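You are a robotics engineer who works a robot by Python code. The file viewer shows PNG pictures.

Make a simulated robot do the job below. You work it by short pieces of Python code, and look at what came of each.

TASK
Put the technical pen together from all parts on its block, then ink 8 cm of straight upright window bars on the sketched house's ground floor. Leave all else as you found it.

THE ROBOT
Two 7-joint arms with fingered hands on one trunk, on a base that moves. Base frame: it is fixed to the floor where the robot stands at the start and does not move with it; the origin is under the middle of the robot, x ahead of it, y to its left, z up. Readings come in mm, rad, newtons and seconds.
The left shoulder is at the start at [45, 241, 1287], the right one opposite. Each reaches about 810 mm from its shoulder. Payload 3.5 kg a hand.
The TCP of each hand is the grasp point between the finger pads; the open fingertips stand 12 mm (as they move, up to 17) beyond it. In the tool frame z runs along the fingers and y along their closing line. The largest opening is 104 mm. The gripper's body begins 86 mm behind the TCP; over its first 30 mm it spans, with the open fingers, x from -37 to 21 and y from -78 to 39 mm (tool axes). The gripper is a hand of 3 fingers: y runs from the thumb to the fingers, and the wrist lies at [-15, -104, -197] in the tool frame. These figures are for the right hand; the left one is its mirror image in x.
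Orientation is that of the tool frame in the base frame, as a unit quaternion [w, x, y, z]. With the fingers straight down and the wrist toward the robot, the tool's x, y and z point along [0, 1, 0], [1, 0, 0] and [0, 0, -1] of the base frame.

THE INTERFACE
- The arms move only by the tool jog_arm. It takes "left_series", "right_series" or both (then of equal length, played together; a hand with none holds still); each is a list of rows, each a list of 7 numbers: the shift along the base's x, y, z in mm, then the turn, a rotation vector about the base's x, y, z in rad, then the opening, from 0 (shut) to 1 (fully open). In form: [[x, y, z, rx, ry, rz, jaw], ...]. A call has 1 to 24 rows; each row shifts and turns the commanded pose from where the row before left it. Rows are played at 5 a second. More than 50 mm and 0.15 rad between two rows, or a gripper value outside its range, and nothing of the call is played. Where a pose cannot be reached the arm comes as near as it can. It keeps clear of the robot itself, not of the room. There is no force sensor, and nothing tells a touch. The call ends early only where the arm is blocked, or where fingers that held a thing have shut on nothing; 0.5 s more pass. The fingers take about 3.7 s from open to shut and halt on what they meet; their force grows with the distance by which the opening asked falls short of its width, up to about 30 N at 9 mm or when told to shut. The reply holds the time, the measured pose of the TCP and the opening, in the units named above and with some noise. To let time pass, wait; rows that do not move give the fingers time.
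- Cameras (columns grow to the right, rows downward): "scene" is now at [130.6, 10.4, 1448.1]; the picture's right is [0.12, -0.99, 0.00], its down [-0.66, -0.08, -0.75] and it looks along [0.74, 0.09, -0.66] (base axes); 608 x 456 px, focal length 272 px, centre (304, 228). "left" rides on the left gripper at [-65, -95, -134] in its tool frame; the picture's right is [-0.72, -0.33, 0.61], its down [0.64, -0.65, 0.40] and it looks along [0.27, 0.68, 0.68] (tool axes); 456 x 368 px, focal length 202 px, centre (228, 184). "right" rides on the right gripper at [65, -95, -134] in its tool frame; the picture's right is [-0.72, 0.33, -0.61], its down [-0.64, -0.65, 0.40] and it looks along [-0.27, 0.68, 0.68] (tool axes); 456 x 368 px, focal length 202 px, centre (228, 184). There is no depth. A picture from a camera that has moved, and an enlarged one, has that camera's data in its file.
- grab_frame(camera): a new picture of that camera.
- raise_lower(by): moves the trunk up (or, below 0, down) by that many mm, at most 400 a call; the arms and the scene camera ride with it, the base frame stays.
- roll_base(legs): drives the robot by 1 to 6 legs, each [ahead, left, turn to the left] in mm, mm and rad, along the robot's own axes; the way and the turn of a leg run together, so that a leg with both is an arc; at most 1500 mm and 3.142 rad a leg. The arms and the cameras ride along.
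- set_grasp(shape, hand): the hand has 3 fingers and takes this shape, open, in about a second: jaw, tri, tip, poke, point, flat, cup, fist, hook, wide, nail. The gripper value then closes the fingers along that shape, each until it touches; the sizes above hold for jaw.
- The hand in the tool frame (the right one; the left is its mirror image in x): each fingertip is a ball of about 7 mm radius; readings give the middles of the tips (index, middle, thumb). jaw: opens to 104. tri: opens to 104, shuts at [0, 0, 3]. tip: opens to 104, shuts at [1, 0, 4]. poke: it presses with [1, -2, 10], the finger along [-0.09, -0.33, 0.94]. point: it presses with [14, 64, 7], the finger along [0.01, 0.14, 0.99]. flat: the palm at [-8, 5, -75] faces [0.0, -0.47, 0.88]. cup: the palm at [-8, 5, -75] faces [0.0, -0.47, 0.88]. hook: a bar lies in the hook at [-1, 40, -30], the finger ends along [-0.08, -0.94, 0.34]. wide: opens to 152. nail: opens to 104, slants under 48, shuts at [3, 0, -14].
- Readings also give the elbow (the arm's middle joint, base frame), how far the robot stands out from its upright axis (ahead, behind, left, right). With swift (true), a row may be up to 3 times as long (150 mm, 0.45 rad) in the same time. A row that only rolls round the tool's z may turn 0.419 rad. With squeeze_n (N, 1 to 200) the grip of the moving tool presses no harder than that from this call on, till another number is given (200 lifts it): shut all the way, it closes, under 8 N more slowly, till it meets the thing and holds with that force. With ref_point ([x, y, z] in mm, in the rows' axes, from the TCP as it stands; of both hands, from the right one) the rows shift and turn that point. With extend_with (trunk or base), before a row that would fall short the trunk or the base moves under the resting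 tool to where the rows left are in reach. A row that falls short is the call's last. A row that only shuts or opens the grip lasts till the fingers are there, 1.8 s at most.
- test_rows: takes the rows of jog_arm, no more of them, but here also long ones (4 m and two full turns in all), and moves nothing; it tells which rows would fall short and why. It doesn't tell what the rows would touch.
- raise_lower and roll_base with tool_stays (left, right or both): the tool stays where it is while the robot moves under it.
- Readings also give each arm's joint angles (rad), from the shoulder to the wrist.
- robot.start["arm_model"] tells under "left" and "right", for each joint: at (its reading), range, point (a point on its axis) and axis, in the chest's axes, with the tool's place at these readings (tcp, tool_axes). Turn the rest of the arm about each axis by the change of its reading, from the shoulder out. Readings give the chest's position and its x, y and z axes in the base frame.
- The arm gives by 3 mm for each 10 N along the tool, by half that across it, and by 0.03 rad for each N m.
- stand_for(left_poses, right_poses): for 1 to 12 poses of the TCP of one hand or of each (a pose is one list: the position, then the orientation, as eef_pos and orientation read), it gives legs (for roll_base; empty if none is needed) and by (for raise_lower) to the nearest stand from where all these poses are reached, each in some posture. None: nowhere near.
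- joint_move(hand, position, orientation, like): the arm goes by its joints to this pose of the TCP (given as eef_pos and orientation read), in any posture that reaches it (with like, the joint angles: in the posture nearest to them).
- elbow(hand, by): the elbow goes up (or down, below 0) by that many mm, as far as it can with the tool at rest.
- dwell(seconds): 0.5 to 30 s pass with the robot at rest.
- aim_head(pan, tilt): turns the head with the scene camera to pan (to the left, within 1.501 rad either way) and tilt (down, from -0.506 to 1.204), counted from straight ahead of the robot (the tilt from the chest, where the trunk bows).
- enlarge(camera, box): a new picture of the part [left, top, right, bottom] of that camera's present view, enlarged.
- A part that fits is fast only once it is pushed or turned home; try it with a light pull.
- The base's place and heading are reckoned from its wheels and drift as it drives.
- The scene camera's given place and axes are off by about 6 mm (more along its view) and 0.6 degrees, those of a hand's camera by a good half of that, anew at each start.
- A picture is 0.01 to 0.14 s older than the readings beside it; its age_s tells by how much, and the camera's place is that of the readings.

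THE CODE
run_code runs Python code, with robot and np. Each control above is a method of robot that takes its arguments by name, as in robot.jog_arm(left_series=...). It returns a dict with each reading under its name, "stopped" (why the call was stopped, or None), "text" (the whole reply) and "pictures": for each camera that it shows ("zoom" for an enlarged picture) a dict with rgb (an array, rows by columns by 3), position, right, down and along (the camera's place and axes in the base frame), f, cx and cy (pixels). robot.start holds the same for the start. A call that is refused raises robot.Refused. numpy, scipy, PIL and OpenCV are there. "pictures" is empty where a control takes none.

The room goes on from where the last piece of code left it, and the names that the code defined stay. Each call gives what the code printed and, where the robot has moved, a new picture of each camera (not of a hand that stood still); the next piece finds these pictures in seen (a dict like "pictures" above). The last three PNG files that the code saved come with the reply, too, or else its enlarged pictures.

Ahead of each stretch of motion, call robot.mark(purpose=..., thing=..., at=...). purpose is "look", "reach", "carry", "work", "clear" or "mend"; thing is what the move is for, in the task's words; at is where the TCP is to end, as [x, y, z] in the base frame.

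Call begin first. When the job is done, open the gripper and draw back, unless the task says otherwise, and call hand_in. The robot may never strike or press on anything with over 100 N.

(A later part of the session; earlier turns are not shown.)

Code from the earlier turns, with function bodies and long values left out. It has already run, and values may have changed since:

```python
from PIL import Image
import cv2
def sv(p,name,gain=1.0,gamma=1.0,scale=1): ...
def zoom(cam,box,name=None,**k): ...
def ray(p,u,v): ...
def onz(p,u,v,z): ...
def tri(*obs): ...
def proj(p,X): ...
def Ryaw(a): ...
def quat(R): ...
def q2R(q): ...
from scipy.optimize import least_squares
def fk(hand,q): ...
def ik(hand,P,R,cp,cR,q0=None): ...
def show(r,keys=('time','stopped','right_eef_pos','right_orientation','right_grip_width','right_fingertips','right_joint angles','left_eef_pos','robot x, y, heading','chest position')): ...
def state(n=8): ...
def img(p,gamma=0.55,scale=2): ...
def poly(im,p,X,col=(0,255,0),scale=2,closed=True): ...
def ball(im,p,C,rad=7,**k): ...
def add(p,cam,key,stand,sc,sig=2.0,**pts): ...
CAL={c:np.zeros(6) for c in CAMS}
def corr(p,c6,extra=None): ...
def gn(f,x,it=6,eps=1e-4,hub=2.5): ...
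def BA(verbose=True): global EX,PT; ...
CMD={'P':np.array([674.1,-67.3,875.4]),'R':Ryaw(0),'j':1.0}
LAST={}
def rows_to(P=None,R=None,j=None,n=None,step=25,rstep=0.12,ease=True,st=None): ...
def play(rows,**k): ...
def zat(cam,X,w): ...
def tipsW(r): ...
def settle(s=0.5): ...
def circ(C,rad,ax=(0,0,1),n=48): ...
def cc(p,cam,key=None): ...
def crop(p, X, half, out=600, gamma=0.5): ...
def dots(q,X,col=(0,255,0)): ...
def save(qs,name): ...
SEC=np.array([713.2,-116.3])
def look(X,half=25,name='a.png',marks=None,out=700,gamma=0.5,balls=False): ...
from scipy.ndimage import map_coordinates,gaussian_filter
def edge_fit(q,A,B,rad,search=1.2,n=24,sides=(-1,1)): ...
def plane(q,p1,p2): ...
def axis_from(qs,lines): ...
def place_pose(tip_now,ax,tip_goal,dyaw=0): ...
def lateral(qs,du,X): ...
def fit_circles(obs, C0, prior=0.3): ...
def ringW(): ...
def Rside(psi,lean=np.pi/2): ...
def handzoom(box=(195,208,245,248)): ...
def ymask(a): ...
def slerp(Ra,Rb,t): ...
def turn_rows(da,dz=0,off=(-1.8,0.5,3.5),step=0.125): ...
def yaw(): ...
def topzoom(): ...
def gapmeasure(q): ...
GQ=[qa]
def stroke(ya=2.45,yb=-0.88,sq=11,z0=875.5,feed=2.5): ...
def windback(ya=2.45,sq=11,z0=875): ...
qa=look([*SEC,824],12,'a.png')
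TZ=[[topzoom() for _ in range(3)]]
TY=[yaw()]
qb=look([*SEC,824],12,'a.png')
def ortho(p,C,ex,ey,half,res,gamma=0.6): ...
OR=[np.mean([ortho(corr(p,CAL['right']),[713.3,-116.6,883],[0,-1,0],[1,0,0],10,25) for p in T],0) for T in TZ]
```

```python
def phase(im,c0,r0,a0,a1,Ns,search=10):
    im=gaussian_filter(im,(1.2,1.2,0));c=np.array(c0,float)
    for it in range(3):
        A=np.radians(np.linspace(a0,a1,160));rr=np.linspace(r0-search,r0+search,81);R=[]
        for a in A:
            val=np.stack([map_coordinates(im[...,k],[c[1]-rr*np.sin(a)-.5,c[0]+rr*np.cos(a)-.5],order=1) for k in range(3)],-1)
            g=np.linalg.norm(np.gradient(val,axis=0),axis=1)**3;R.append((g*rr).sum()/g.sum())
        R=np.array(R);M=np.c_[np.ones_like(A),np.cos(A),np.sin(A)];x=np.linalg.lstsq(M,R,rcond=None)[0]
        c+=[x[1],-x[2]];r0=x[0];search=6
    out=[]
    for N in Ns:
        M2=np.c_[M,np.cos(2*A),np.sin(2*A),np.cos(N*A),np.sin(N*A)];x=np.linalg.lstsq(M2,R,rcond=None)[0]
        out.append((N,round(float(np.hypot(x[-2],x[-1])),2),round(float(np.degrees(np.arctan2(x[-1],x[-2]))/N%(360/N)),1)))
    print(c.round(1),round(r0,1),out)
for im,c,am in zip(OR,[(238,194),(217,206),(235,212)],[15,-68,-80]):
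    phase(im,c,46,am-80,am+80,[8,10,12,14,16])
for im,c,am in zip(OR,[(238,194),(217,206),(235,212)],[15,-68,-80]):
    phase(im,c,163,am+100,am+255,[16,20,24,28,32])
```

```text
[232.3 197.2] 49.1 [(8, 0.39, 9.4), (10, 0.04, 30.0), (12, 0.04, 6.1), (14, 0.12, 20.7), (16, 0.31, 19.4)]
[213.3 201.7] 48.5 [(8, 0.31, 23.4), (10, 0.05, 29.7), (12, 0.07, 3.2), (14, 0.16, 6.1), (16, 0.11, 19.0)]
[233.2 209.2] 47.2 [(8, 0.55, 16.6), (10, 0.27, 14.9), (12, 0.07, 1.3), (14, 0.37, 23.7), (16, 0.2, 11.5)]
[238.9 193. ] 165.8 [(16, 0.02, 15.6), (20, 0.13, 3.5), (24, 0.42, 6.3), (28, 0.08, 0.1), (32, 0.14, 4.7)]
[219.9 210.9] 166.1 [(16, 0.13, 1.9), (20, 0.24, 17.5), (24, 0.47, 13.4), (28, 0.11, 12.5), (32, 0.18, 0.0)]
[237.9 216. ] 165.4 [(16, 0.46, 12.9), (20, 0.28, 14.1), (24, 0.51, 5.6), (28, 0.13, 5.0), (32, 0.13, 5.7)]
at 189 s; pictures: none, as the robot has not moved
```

```python
def facet():
    T=[topzoom() for _ in range(4)]
    im=np.mean([ortho(corr(p,CAL['right']),[713.3,-116.6,883],[0,-1,0],[1,0,0],10,25) for p in T],0)
    am=np.degrees(yaw())-125.5
    red=(im[...,0]-im[...,1]>22)
    # centre from the far arc of the red top face
    A=np.radians(np.linspace(am+115,am+245,60));pts=[]
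    for a in A:
        rr=np.arange(100,240);u=(240+rr*np.cos(a)).astype(int).clip(0,499);v=(215-rr*np.sin(a)).astype(int).clip(0,499)
        k=np.nonzero(red[v,u])[0]
        if len(k): pts.append((u[k.max()],v[k.max()]))
    pts=np.array(pts,float)
    c=least_squares(lambda c:np.linalg.norm(pts-c,axis=1)-165.5,[240,215],loss='cauchy',f_scale=2).x
    print('yaw',round(np.degrees(yaw()),1));phase(im,c,48,am-80,am+80,[8],search=12);phase(im,c,165,am+100,am+255,[24])
    return im
OR=[]
for y_ in (0.45,0.25):
    r=play(rows_to(None,Ryaw(y_),n=2 if y_==0.25 else 3,ease=False));OR.append(facet())
Image.fromarray(np.clip(np.hstack(OR),0,255).astype(np.uint8)).save('b.png')
qb=look([*SEC,824],12,'a.png');gapmeasure(qb[0]);gapmeasure(qb[1])
qc=look([*SEC,845],45,'c.png')
```

```text
t 190.7 stop None pos [711.9, -116.6, 873.1] err [-1.8  0.4  0.1] [ 0.002 -0.001  0.006] w 3.7 [[6.3, 7.7, 2.6], [-11.7, 3.4, 3.1], [-3.1, -9.0, 1.4]] chest [329.9, 182.8, 1188.2]
yaw 25.8
[227.2 251.3] 48.0 [(8, 0.2, 43.2)]
[227.2 258.7] 163.4 [(24, 0.49, 3.0)]
t 191.4 stop None pos [712.7, -116.5, 873.3] err [-1.   0.5  0.3] [ 0.002 -0.004  0.007] w 3.7 [[6.3, 7.7, 2.6], [-11.7, 3.4, 3.1], [-4.3, -7.9, 1.4]] chest [329.9, 182.9, 1188.2]
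yaw 14.3
[234.9 187.3] 49.6 [(8, 0.23, 26.4)]
[232.9 196.2] 164.7 [(24, 0.41, 11.1)]
uc 321 ring bottom 631.8 yellow top 466.2 red edge 457.5 | yellow 165.6 red-bottom 174.4
uc 331 ring bottom 614.2 yellow top 478.2 red edge 471.8 | yellow 136.1 red-bottom 142.4
at 191 s; pictures: scene, right, b.png, a.png, c.png
```

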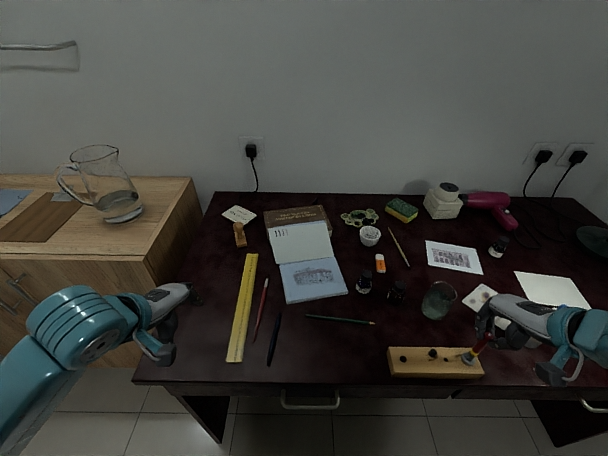

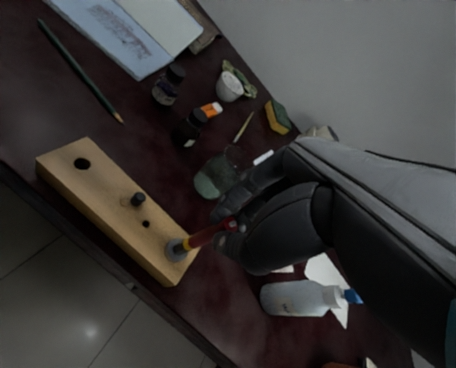

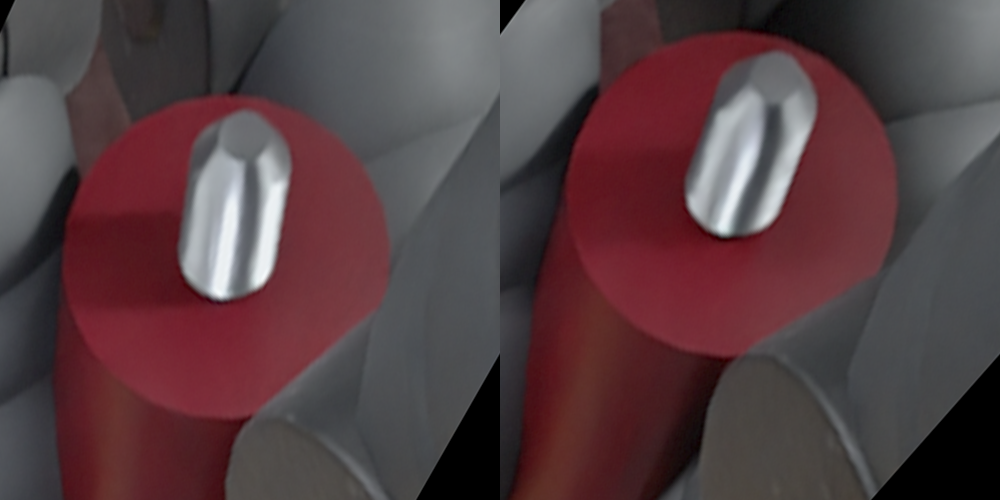

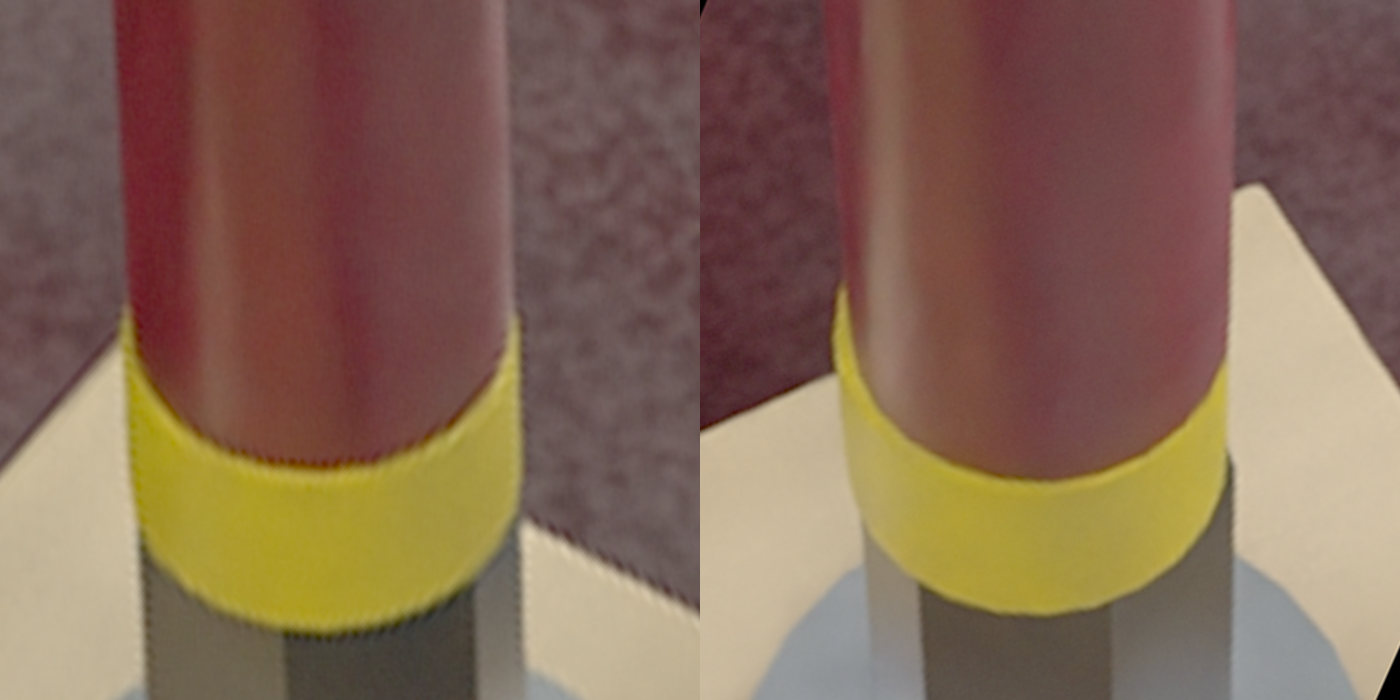

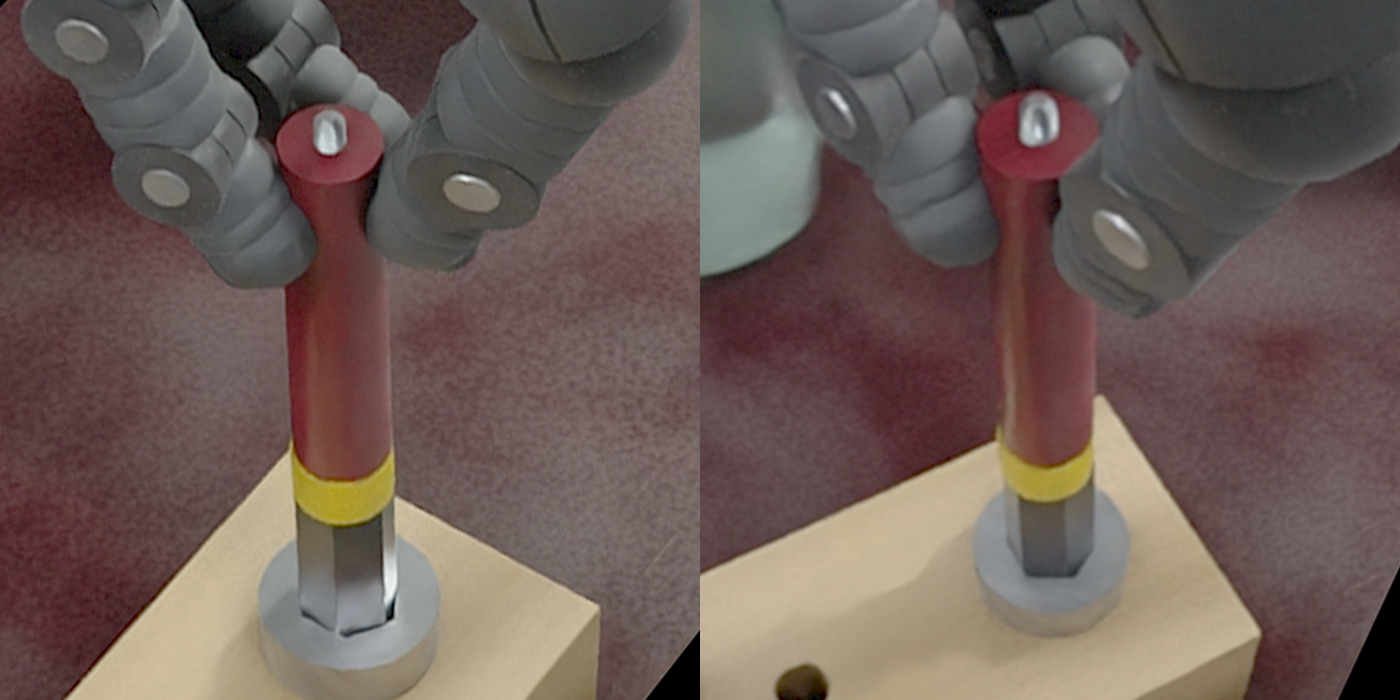

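```python
r=play(rows_to(CMD['P']+[-1.0,-1.3,0],Ryaw(0.13),n=1)+rows_to(CMD['P']+[-0.3,0.6,0],Ryaw(-0.5),n=5,ease=False));OR=[facet()]
for y_ in (-0.67,-0.84):
    r=play(rows_to(None,Ryaw(y_),n=2,ease=False));OR.append(facet())
Image.fromarray(np.clip(np.hstack(OR),0,255).astype(np.uint8)).save('b.png')
qb=look([*SEC,824],12,'a.png');gapmeasure(qb[0]);gapmeasure(qb[1])
qc=look([*SEC,845],45,'c.png')
```

```text
t 193.1 stop None pos [711.7, -116.2, 872.7] err [-0.7  1.5 -0.3] [-0.001 -0.003  0.009] w 2.0 [[7.4, 7.0, 3.1], [-13.5, 6.2, 4.7], [-7.1, -6.5, 0.5]] chest [328.6, 183.4, 1189.7]
yaw -28.6
[320.6 205.6] 44.0 [(8, 1.52, 15.5)]
[331.3 210.4] 170.5 [(24, 1.02, 1.9)]
t 193.9 stop None pos [711.5, -116.3, 872.9] err [-0.9  1.4 -0.1] [-0.006 -0.001  0.013] w 1.2 [[7.9, 5.4, 2.3], [-13.1, 6.6, 5.0], [-5.3, -6.5, -0.2]] chest [328.9, 183.3, 1189.6]
yaw -38.4
[269.8 255.6] 35.9 [(8, 0.18, 32.3)]
[289.6 267.9] 164.1 [(24, 0.58, 13.3)]
t 194.8 stop None pos [711.3, -116.6, 872.9] err [-1.1  1.1 -0.1] [-0.004 -0.006  0.008] w 0.8 [[6.7, 4.0, 2.8], [-12.4, 6.7, 6.3], [-6.7, -6.1, 0.5]] chest [328.7, 182.4, 1189.3]
yaw -48.1
[338.7 297.3] 51.7 [(8, 0.63, 19.1)]
[319.9 294.9] 168.8 [(24, 0.7, 14.1)]
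uc 410 ring bottom 561.2 yellow top 393.0 red edge 386.8 | yellow 168.2 red-bottom 174.4
uc 362 ring bottom 594.3 yellow top 452.3 red edge 448.2 | yellow 142.0 red-bottom 146.1
at 195 s; pictures: scene, right, b.png, a.png, c.png
```

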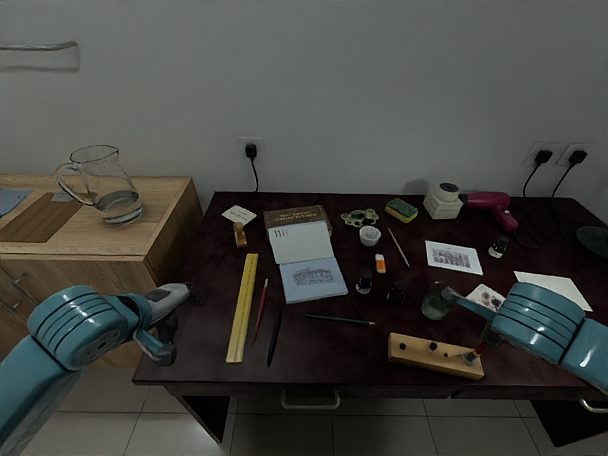

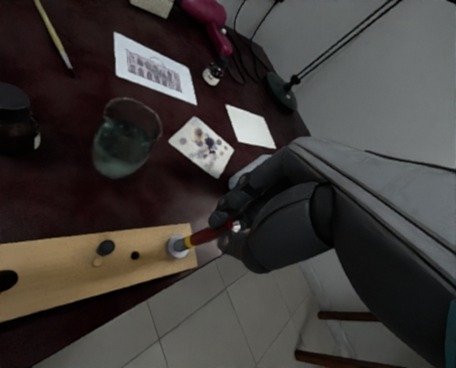

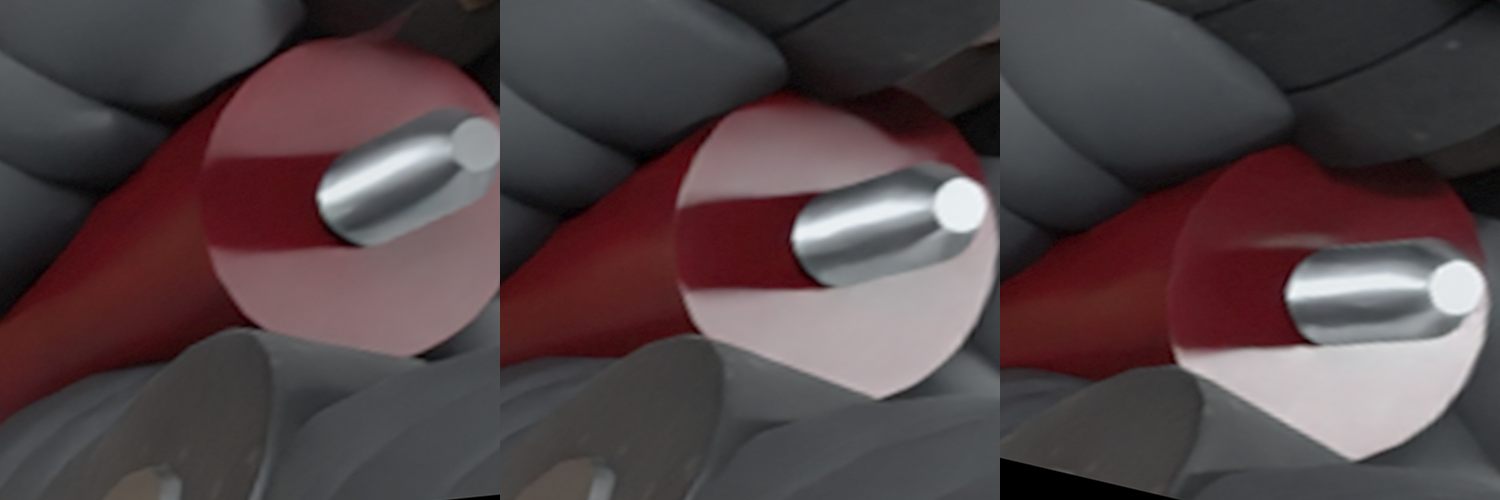

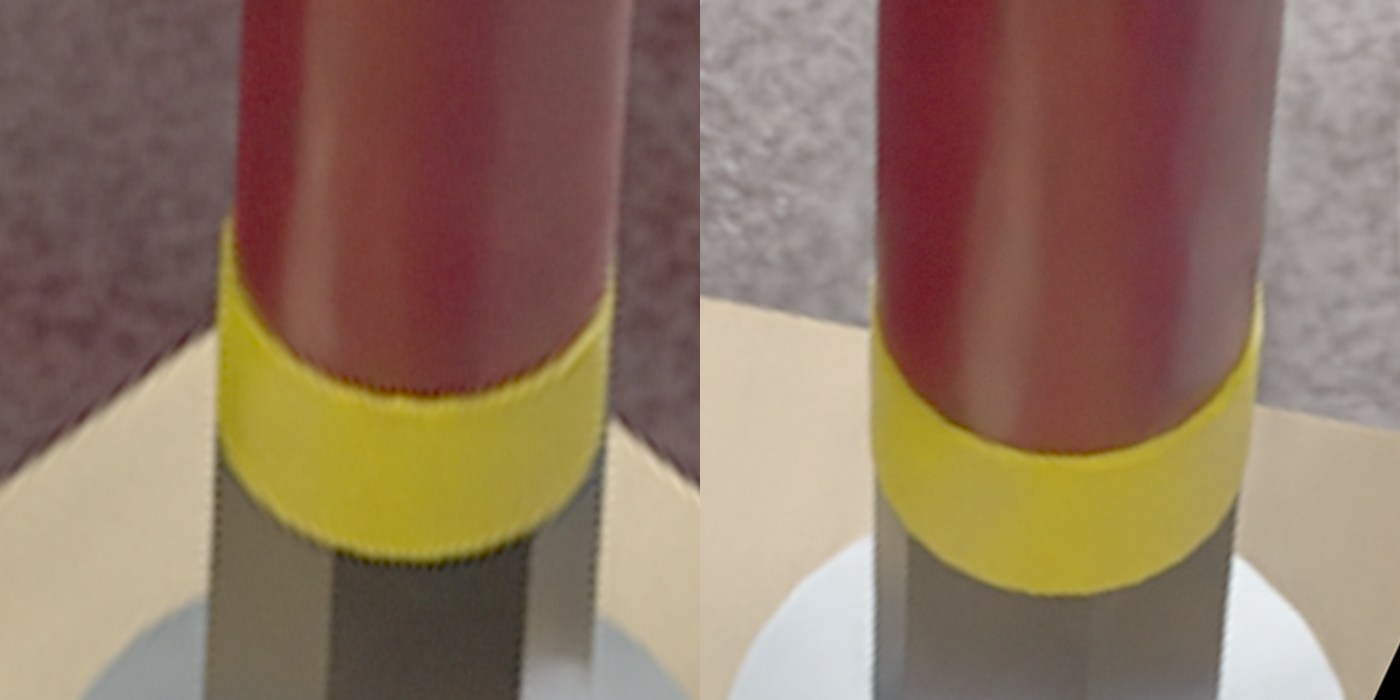

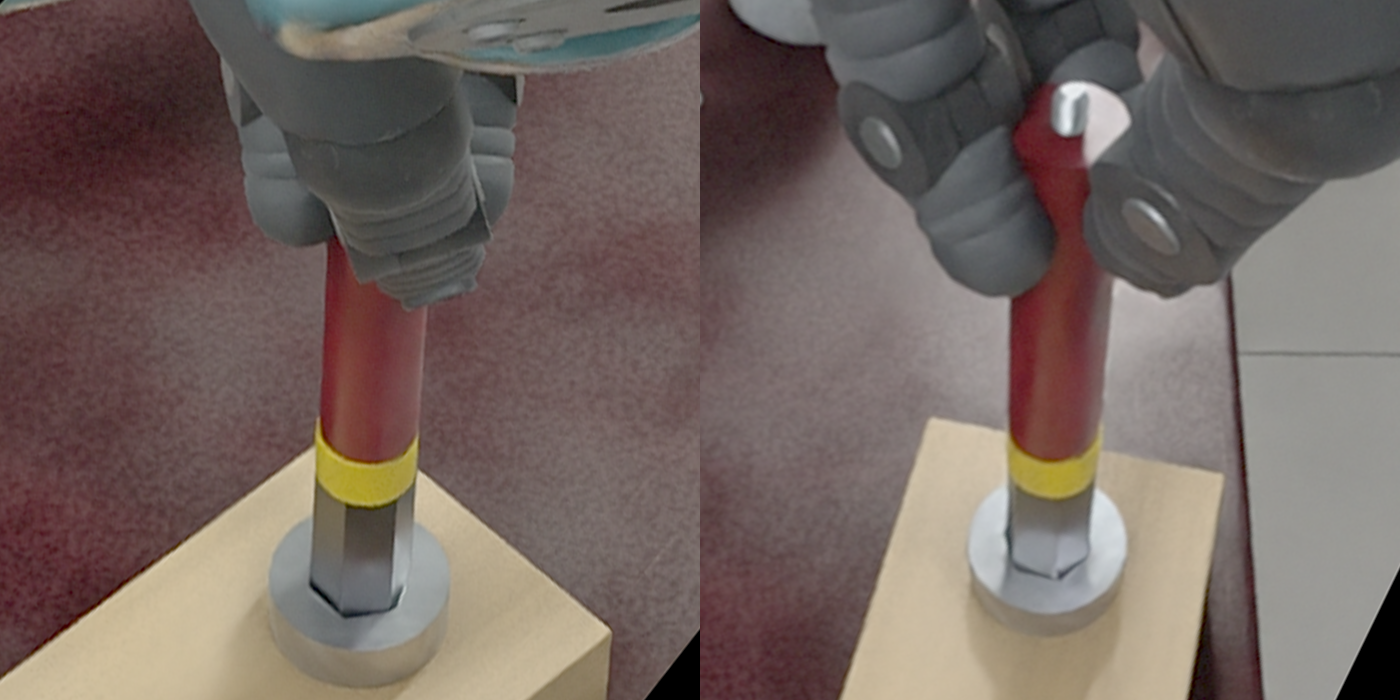

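```python
robot.mark(purpose='clear',thing='red barrel',at=[716,-100,915])
r=play(rows_to(CMD['P']+[1.5,-1.0,2],None,0.06,n=1)+rows_to(j=0.24,n=1)+rows_to(CMD['P']+[0,0,36],Ryaw(-0.6),n=3,ease=False),squeeze_n=11)
robot.mark(purpose='reach',thing='dark end cap of the technical pen',at=[730,-50,792])
r=play(rows_to([724,-60,905],Ryaw(0.2),0.22,n=6,ease=False)+rows_to([729,-49,850],Ryaw(0.5),0.22,n=4))
r=settle()
qa=look([729,-50,795],30,'a.png')
qb=look([714.5,-118.5,840],58,'b.png')
qc=look([720,-50,790],110,'c.png')
```

```text
t 196.7 stop None pos [712.9, -119.1, 908.9] err [-1.  -0.4 -2.1] [-0.008 -0.002  0.004] w 24.2 [[5.9, 19.8, 4.5], [-10.9, 19.7, 4.1], [-0.1, -19.9, 2.8]] chest [328.5, 182.2, 1189.3]
t 199.1 stop None pos [728.6, -48.0, 849.0] err [-0.4  1.  -1. ] [0. 0. 0.] w 22.0 [[6.0, 18.1, 4.2], [-10.9, 18.1, 4.1], [1.7, -19.8, 2.7]] chest [328.6, 182.3, 1189.5]
settled [728.7, -48.1, 849.4] err [-0.3  0.9 -0.6] [ 0.001 -0.003 -0.001] w 22.0 [[6.0, 18.1, 4.2], [-10.9, 18.1, 4.1], [1.7, -19.8, 2.7]]
at 200 s; pictures: scene, right, a.png, b.png, c.png
```

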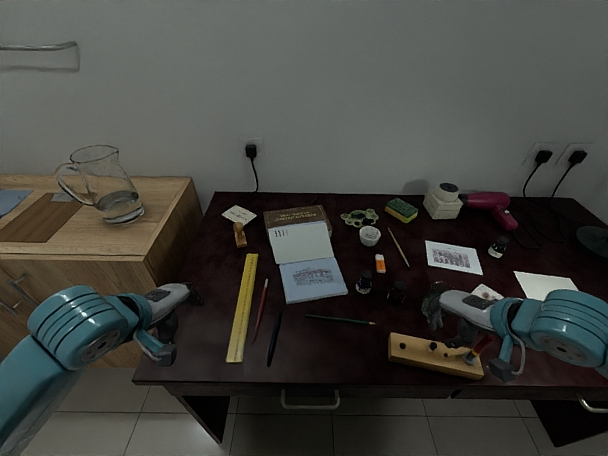

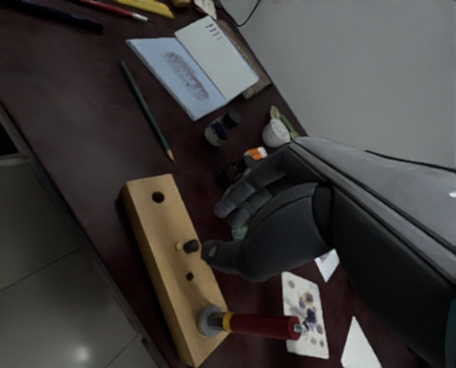

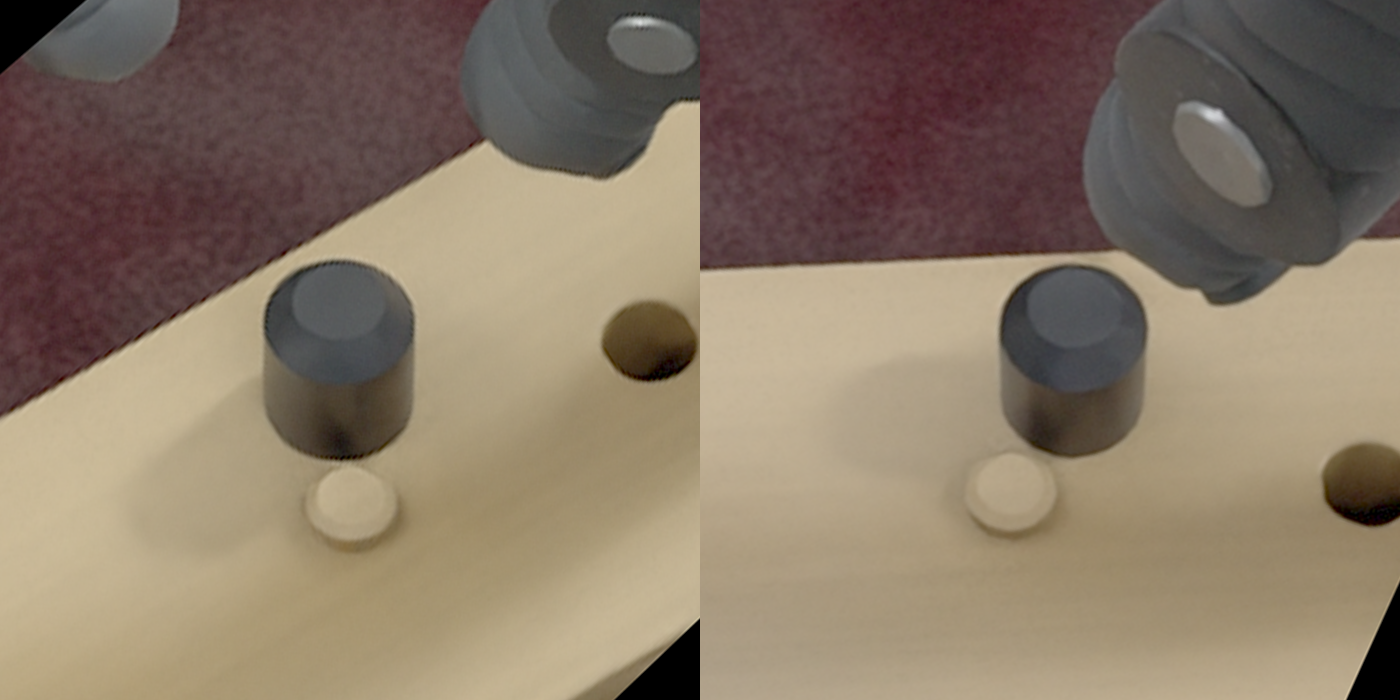

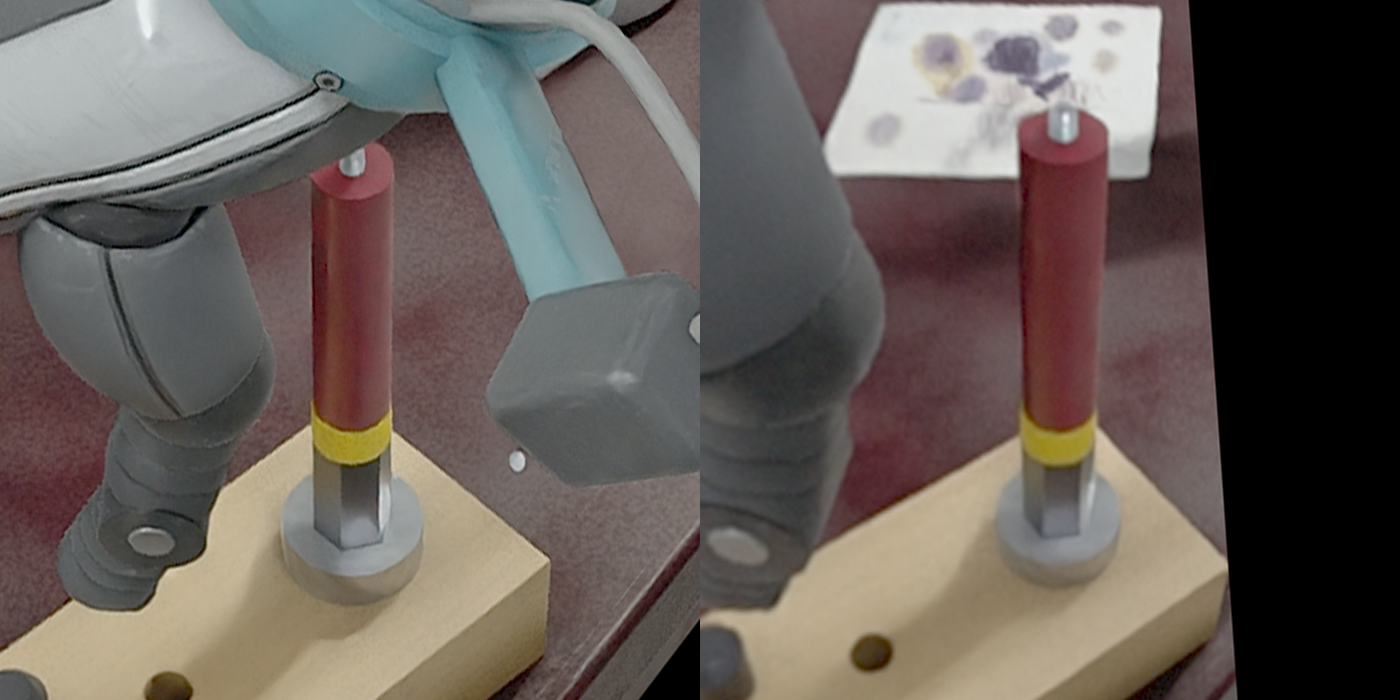

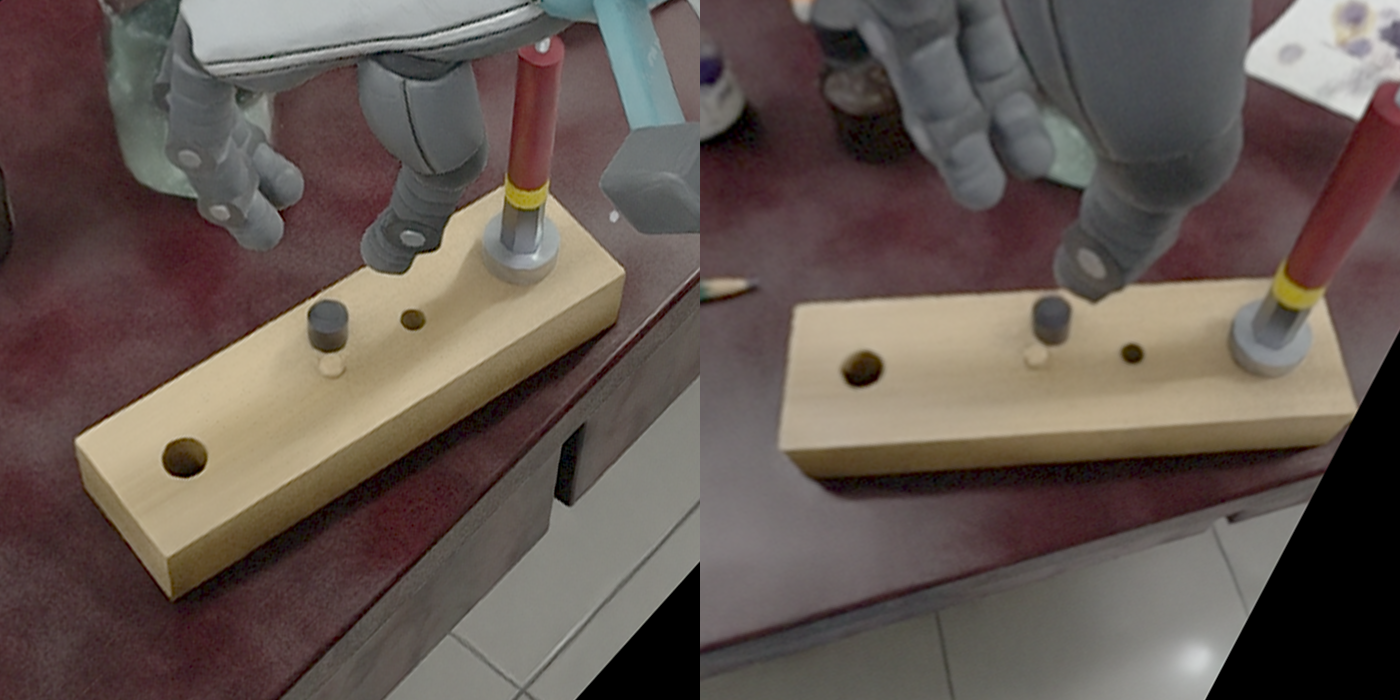

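```python
CP=onz(qa[0],339,302,797.2);print(CP,onz(qa[1],375,309,797.2))
SEC=onz(qb[0],352,520,792)[:2];print(SEC,onz(qb[0],352,168,883))
print('block corners',onz(qc[0],76,440,782),onz(qc[0],169,557,782),onz(qc[0],625,269,782.5))
Rc=Ryaw(0.42);Pc=CP+[0.3,-0.6,0]-Rc@np.array([-1.2,0.8,0]);Pc[2]=803
r=play(rows_to(Pc-[0,0.6,0],Rc,0.19,n=4))
qa=look(CP+[0,0,-2],28,'a.png',balls=True,marks=circ(CP,4,n=16))
```

```text
[732.25973728 -51.54392687 797.2       ] [731.41662148 -52.52879416 797.2       ]
[ 714.82544012 -119.40552629] [ 715.46739194 -120.08820229  883.        ]
block corners [755.00226277  32.40544484 782.        ] [703.89871724  36.45260822 782.        ] [ 688.24889759 -141.76114617  782.5       ]
t 200.8 stop None pos [728.4, -51.7, 802.4] err [-2.9  0.3 -0.6] [0.001 0.002 0.005] w 19.2 [[6.4, 17.6, 3.5], [-10.9, 17.0, 4.5], [-0.1, -18.1, 3.5]] chest [328.5, 182.2, 1189.5]
at 201 s; pictures: scene, right, a.png
```

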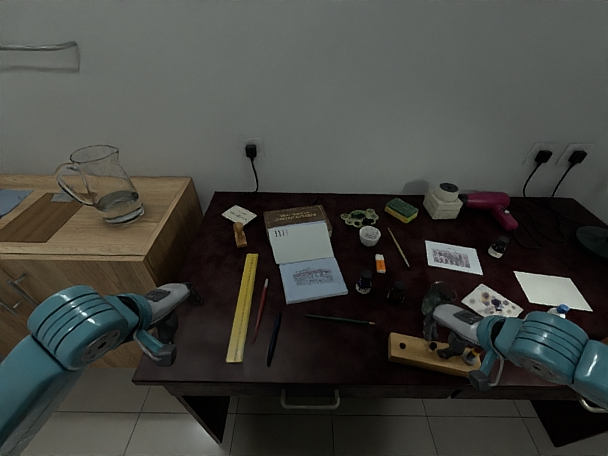

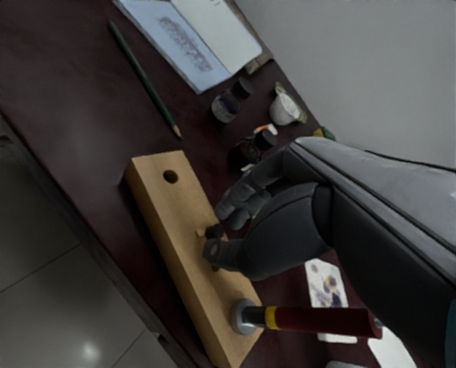

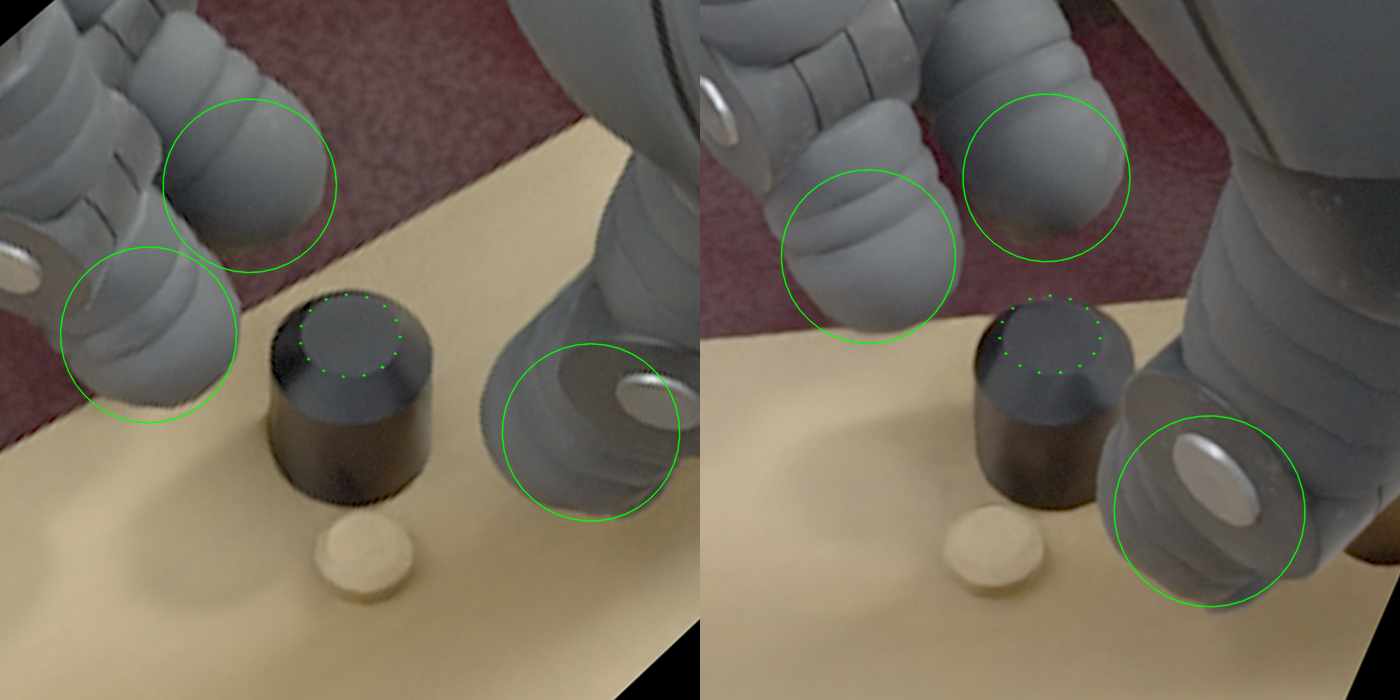

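```python
r=play(rows_to(CMD['P']+Rc@[0,1.2,11.2],None,0.17,n=3))
qa=look(CP+[0,0,-6],28,'a.png',balls=True,marks=circ(CP,4,n=16))
```

```text
t 201.6 stop None pos [731.6, -50.6, 792.7] err [-0.8  0.9  0.9] [0.001 0.002 0.005] w 17.3 [[6.2, 16.2, 3.9], [-11.4, 15.9, 4.0], [-0.1, -16.7, 3.1]] chest [328.2, 182.3, 1189.5]
at 202 s; pictures: scene, right, a.png
```

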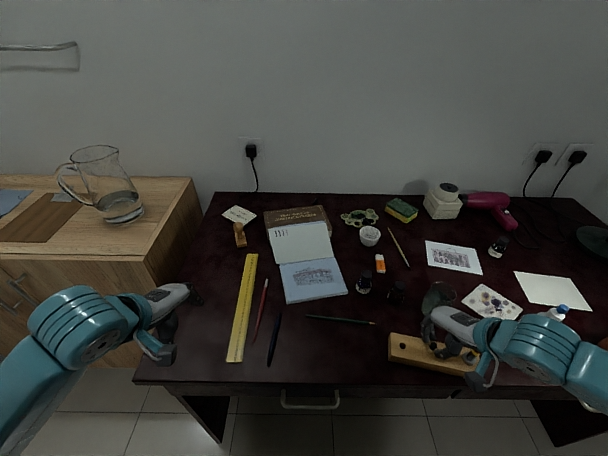

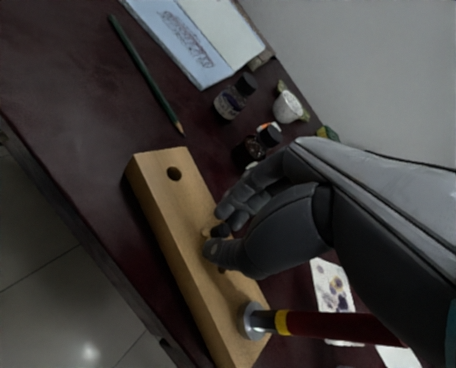

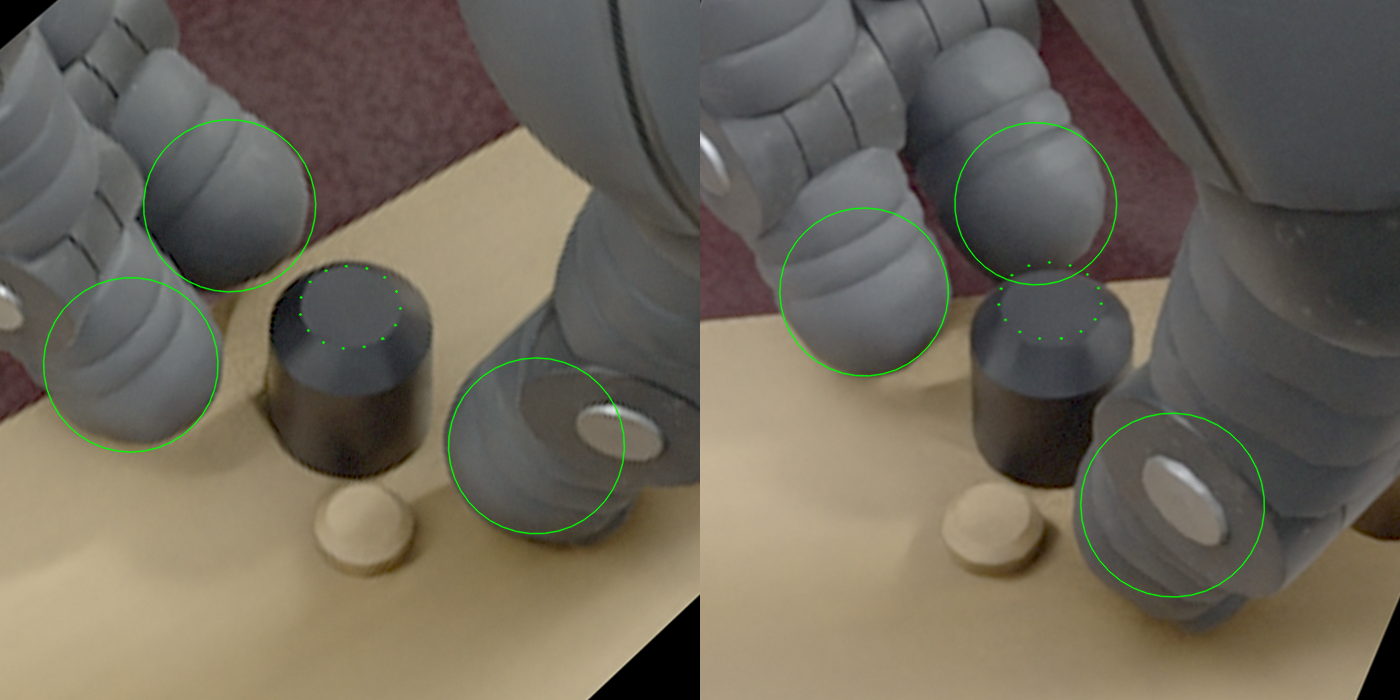

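```python
r=play(rows_to(j=0,n=1),squeeze_n=6)
qa=look(CP+[0,0,-4],22,'a.png')
robot.mark(purpose='carry',thing='dark end cap onto the barrel pin',at=[714.5,-119.5,893])
r=play(rows_to(CMD['P']+[0,0,7],n=2))
qb=look(CP+[0,0,1],22,'b.png')
r=settle(1.0)
qc=look(CP+[0,0,1],22,'c.png')
```

```text
t 203.0 stop None pos [731.4, -50.6, 792.5] err [-1.   0.9  0.7] [0.001 0.002 0.005] w 4.9 [[5.2, 7.0, 3.5], [-10.9, 11.5, 4.0], [-0.2, -10.1, 3.1]] chest [328.4, 182.3, 1189.5]
t 203.9 stop None pos [732.5, -50.4, 798.6] err [ 0.1  1.1 -0.2] [0.001 0.002 0.005] w 6.5 [[5.8, 7.1, 2.8], [-10.9, 11.5, 4.0], [-0.2, -10.1, 3.1]] chest [328.6, 182.2, 1189.4]
settled [732.6, -50.2, 798.6] err [ 0.2  1.3 -0.2] [0.001 0.002 0.005] w 6.4 [[5.8, 7.1, 2.8], [-10.9, 11.5, 4.0], [-1.1, -10.6, 2.7]]
at 205 s; pictures: scene, right, a.png, b.png, c.png
```

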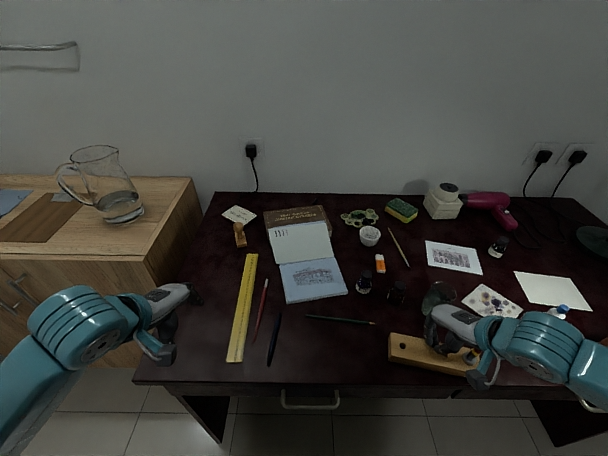

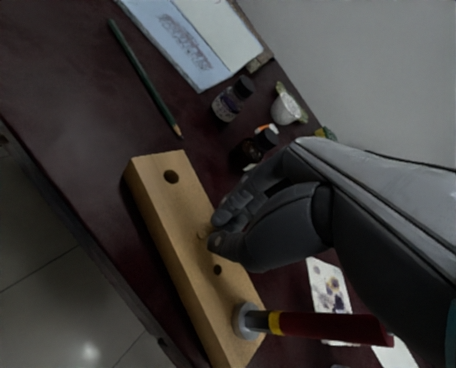

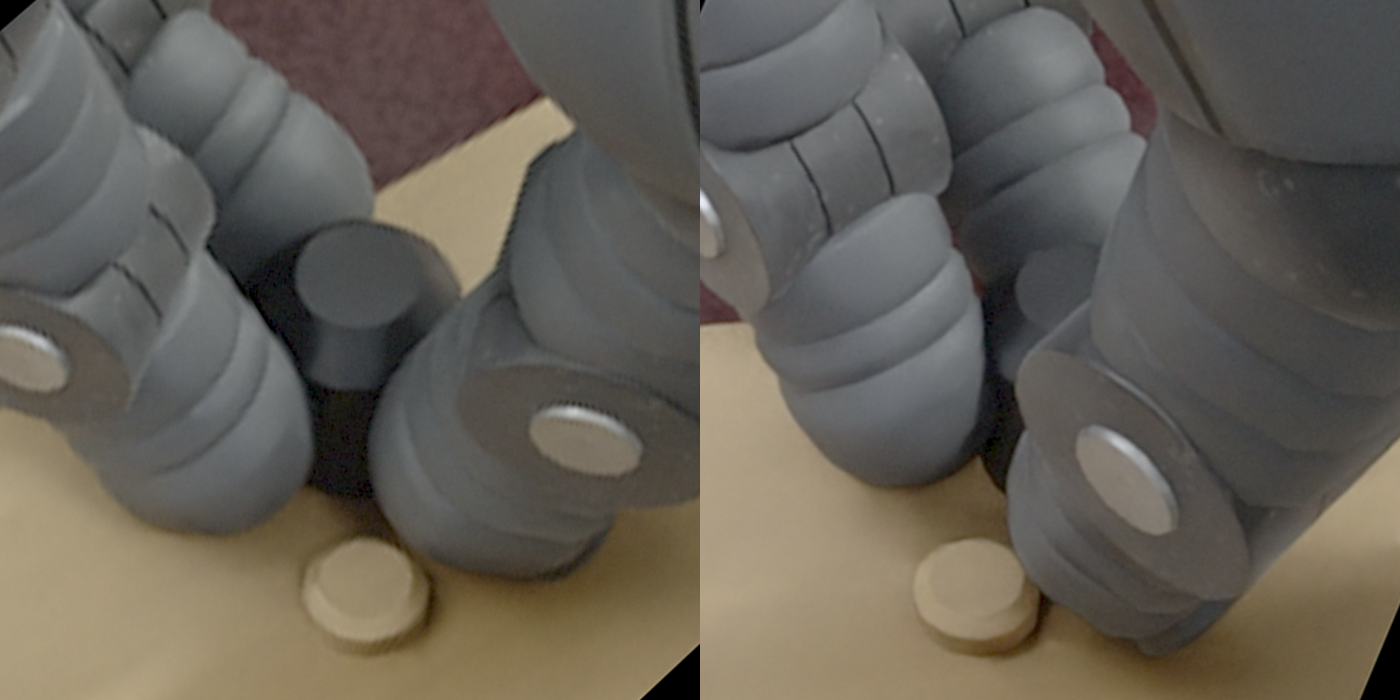

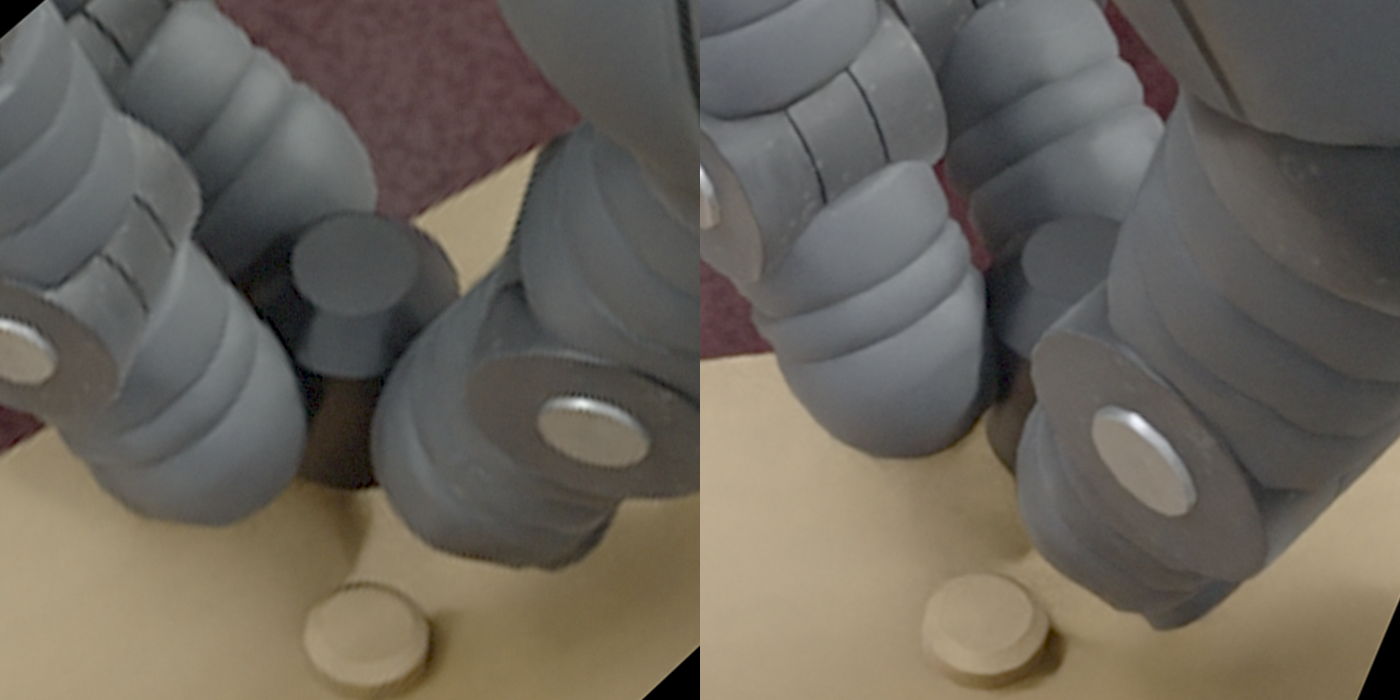

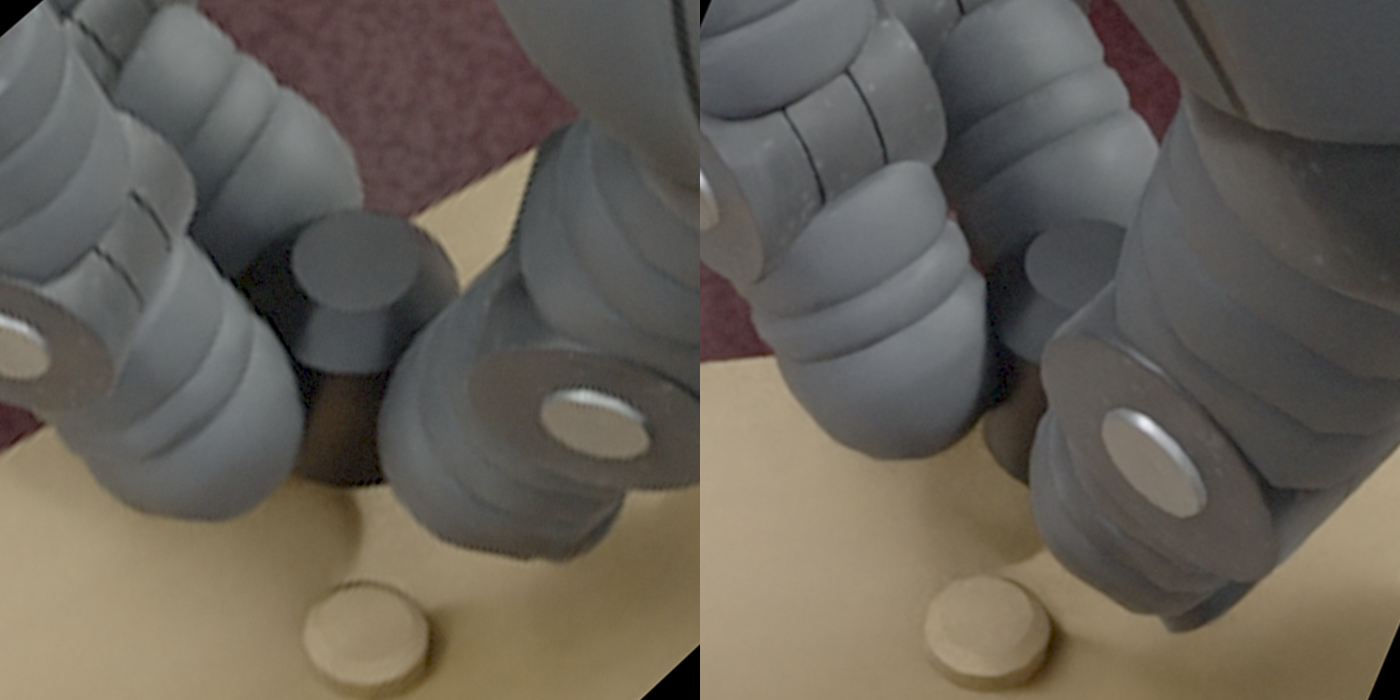

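```python
so=[(qc[0],0,4.0,[(292,262),(418,260),(355,211),(355,311),(310,225),(400,297)]),(qc[0],-3,6.5,[(457,280),(440,245),(350,374),(310,368),(385,368)]),(qc[0],-15,6.5,[(340,487),(300,477),(380,483)])]
ho=[(qc[1],0,4.0,[(326,262),(340,232),(385,218),(345,297),(375,309),(420,226)]),(qc[1],-3,6.5,[(300,335),(320,355),(338,363)]),(qc[1],-15,6.5,[(283,430),(293,458),(325,483)])]
X=CP+[0,0,6]
Cc,axc=fit_circles(so+ho,X);fit_circles(so,X);fit_circles(ho,X)
Rm=q2R(LAST['right_orientation']);print(Rm.T@(Cc-LAST['right_eef_pos']))
```

```text
fit [735.287 -54.552 802.094   0.03   -0.038] sd [0.126 0.082 0.189 0.009 0.007] rms 1.44
fit [733.603 -53.036 805.034   0.02   -0.034] sd [1.27  1.084 2.385 0.014 0.013] rms 0.61
fit [734.687 -54.573 802.93    0.028  -0.04 ] sd [0.785 0.156 0.892 0.015 0.009] rms 0.45
[-5.0666823   0.65054313 -3.50284933]
at 205 s; pictures: none, as the robot has not moved
```

```python
P,R=place_pose([734.2,-53.35,788.3],np.array([0.026,-0.037,1]),[715.3,-119.9,896],0.12);print(P)
Ra=CMD['R']
r=play(rows_to(CMD['P']+[0,0,25],n=2,ease=False)+rows_to([727,-68,892],slerp(Ra,R,0.6),n=3)+rows_to([720,-95,P[2]+7],R,n=2)+rows_to(P,n=2))
PT0=np.array([715.3,-119.9,883])
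qa=look(PT0+[0,0,13],24,'a.png')
```

```text
[ 712.86138655 -117.90613179  906.33155672]
t 207.1 stop None pos [711.0, -116.8, 905.7] err [-1.9  1.1 -0.6] [0.005 0.    0.007] w 6.2 [[5.8, 7.1, 2.8], [-10.9, 11.5, 4.0], [-1.1, -10.6, 2.7]] chest [328.6, 182.2, 1189.5]
at 207 s; pictures: scene, right, a.png
```

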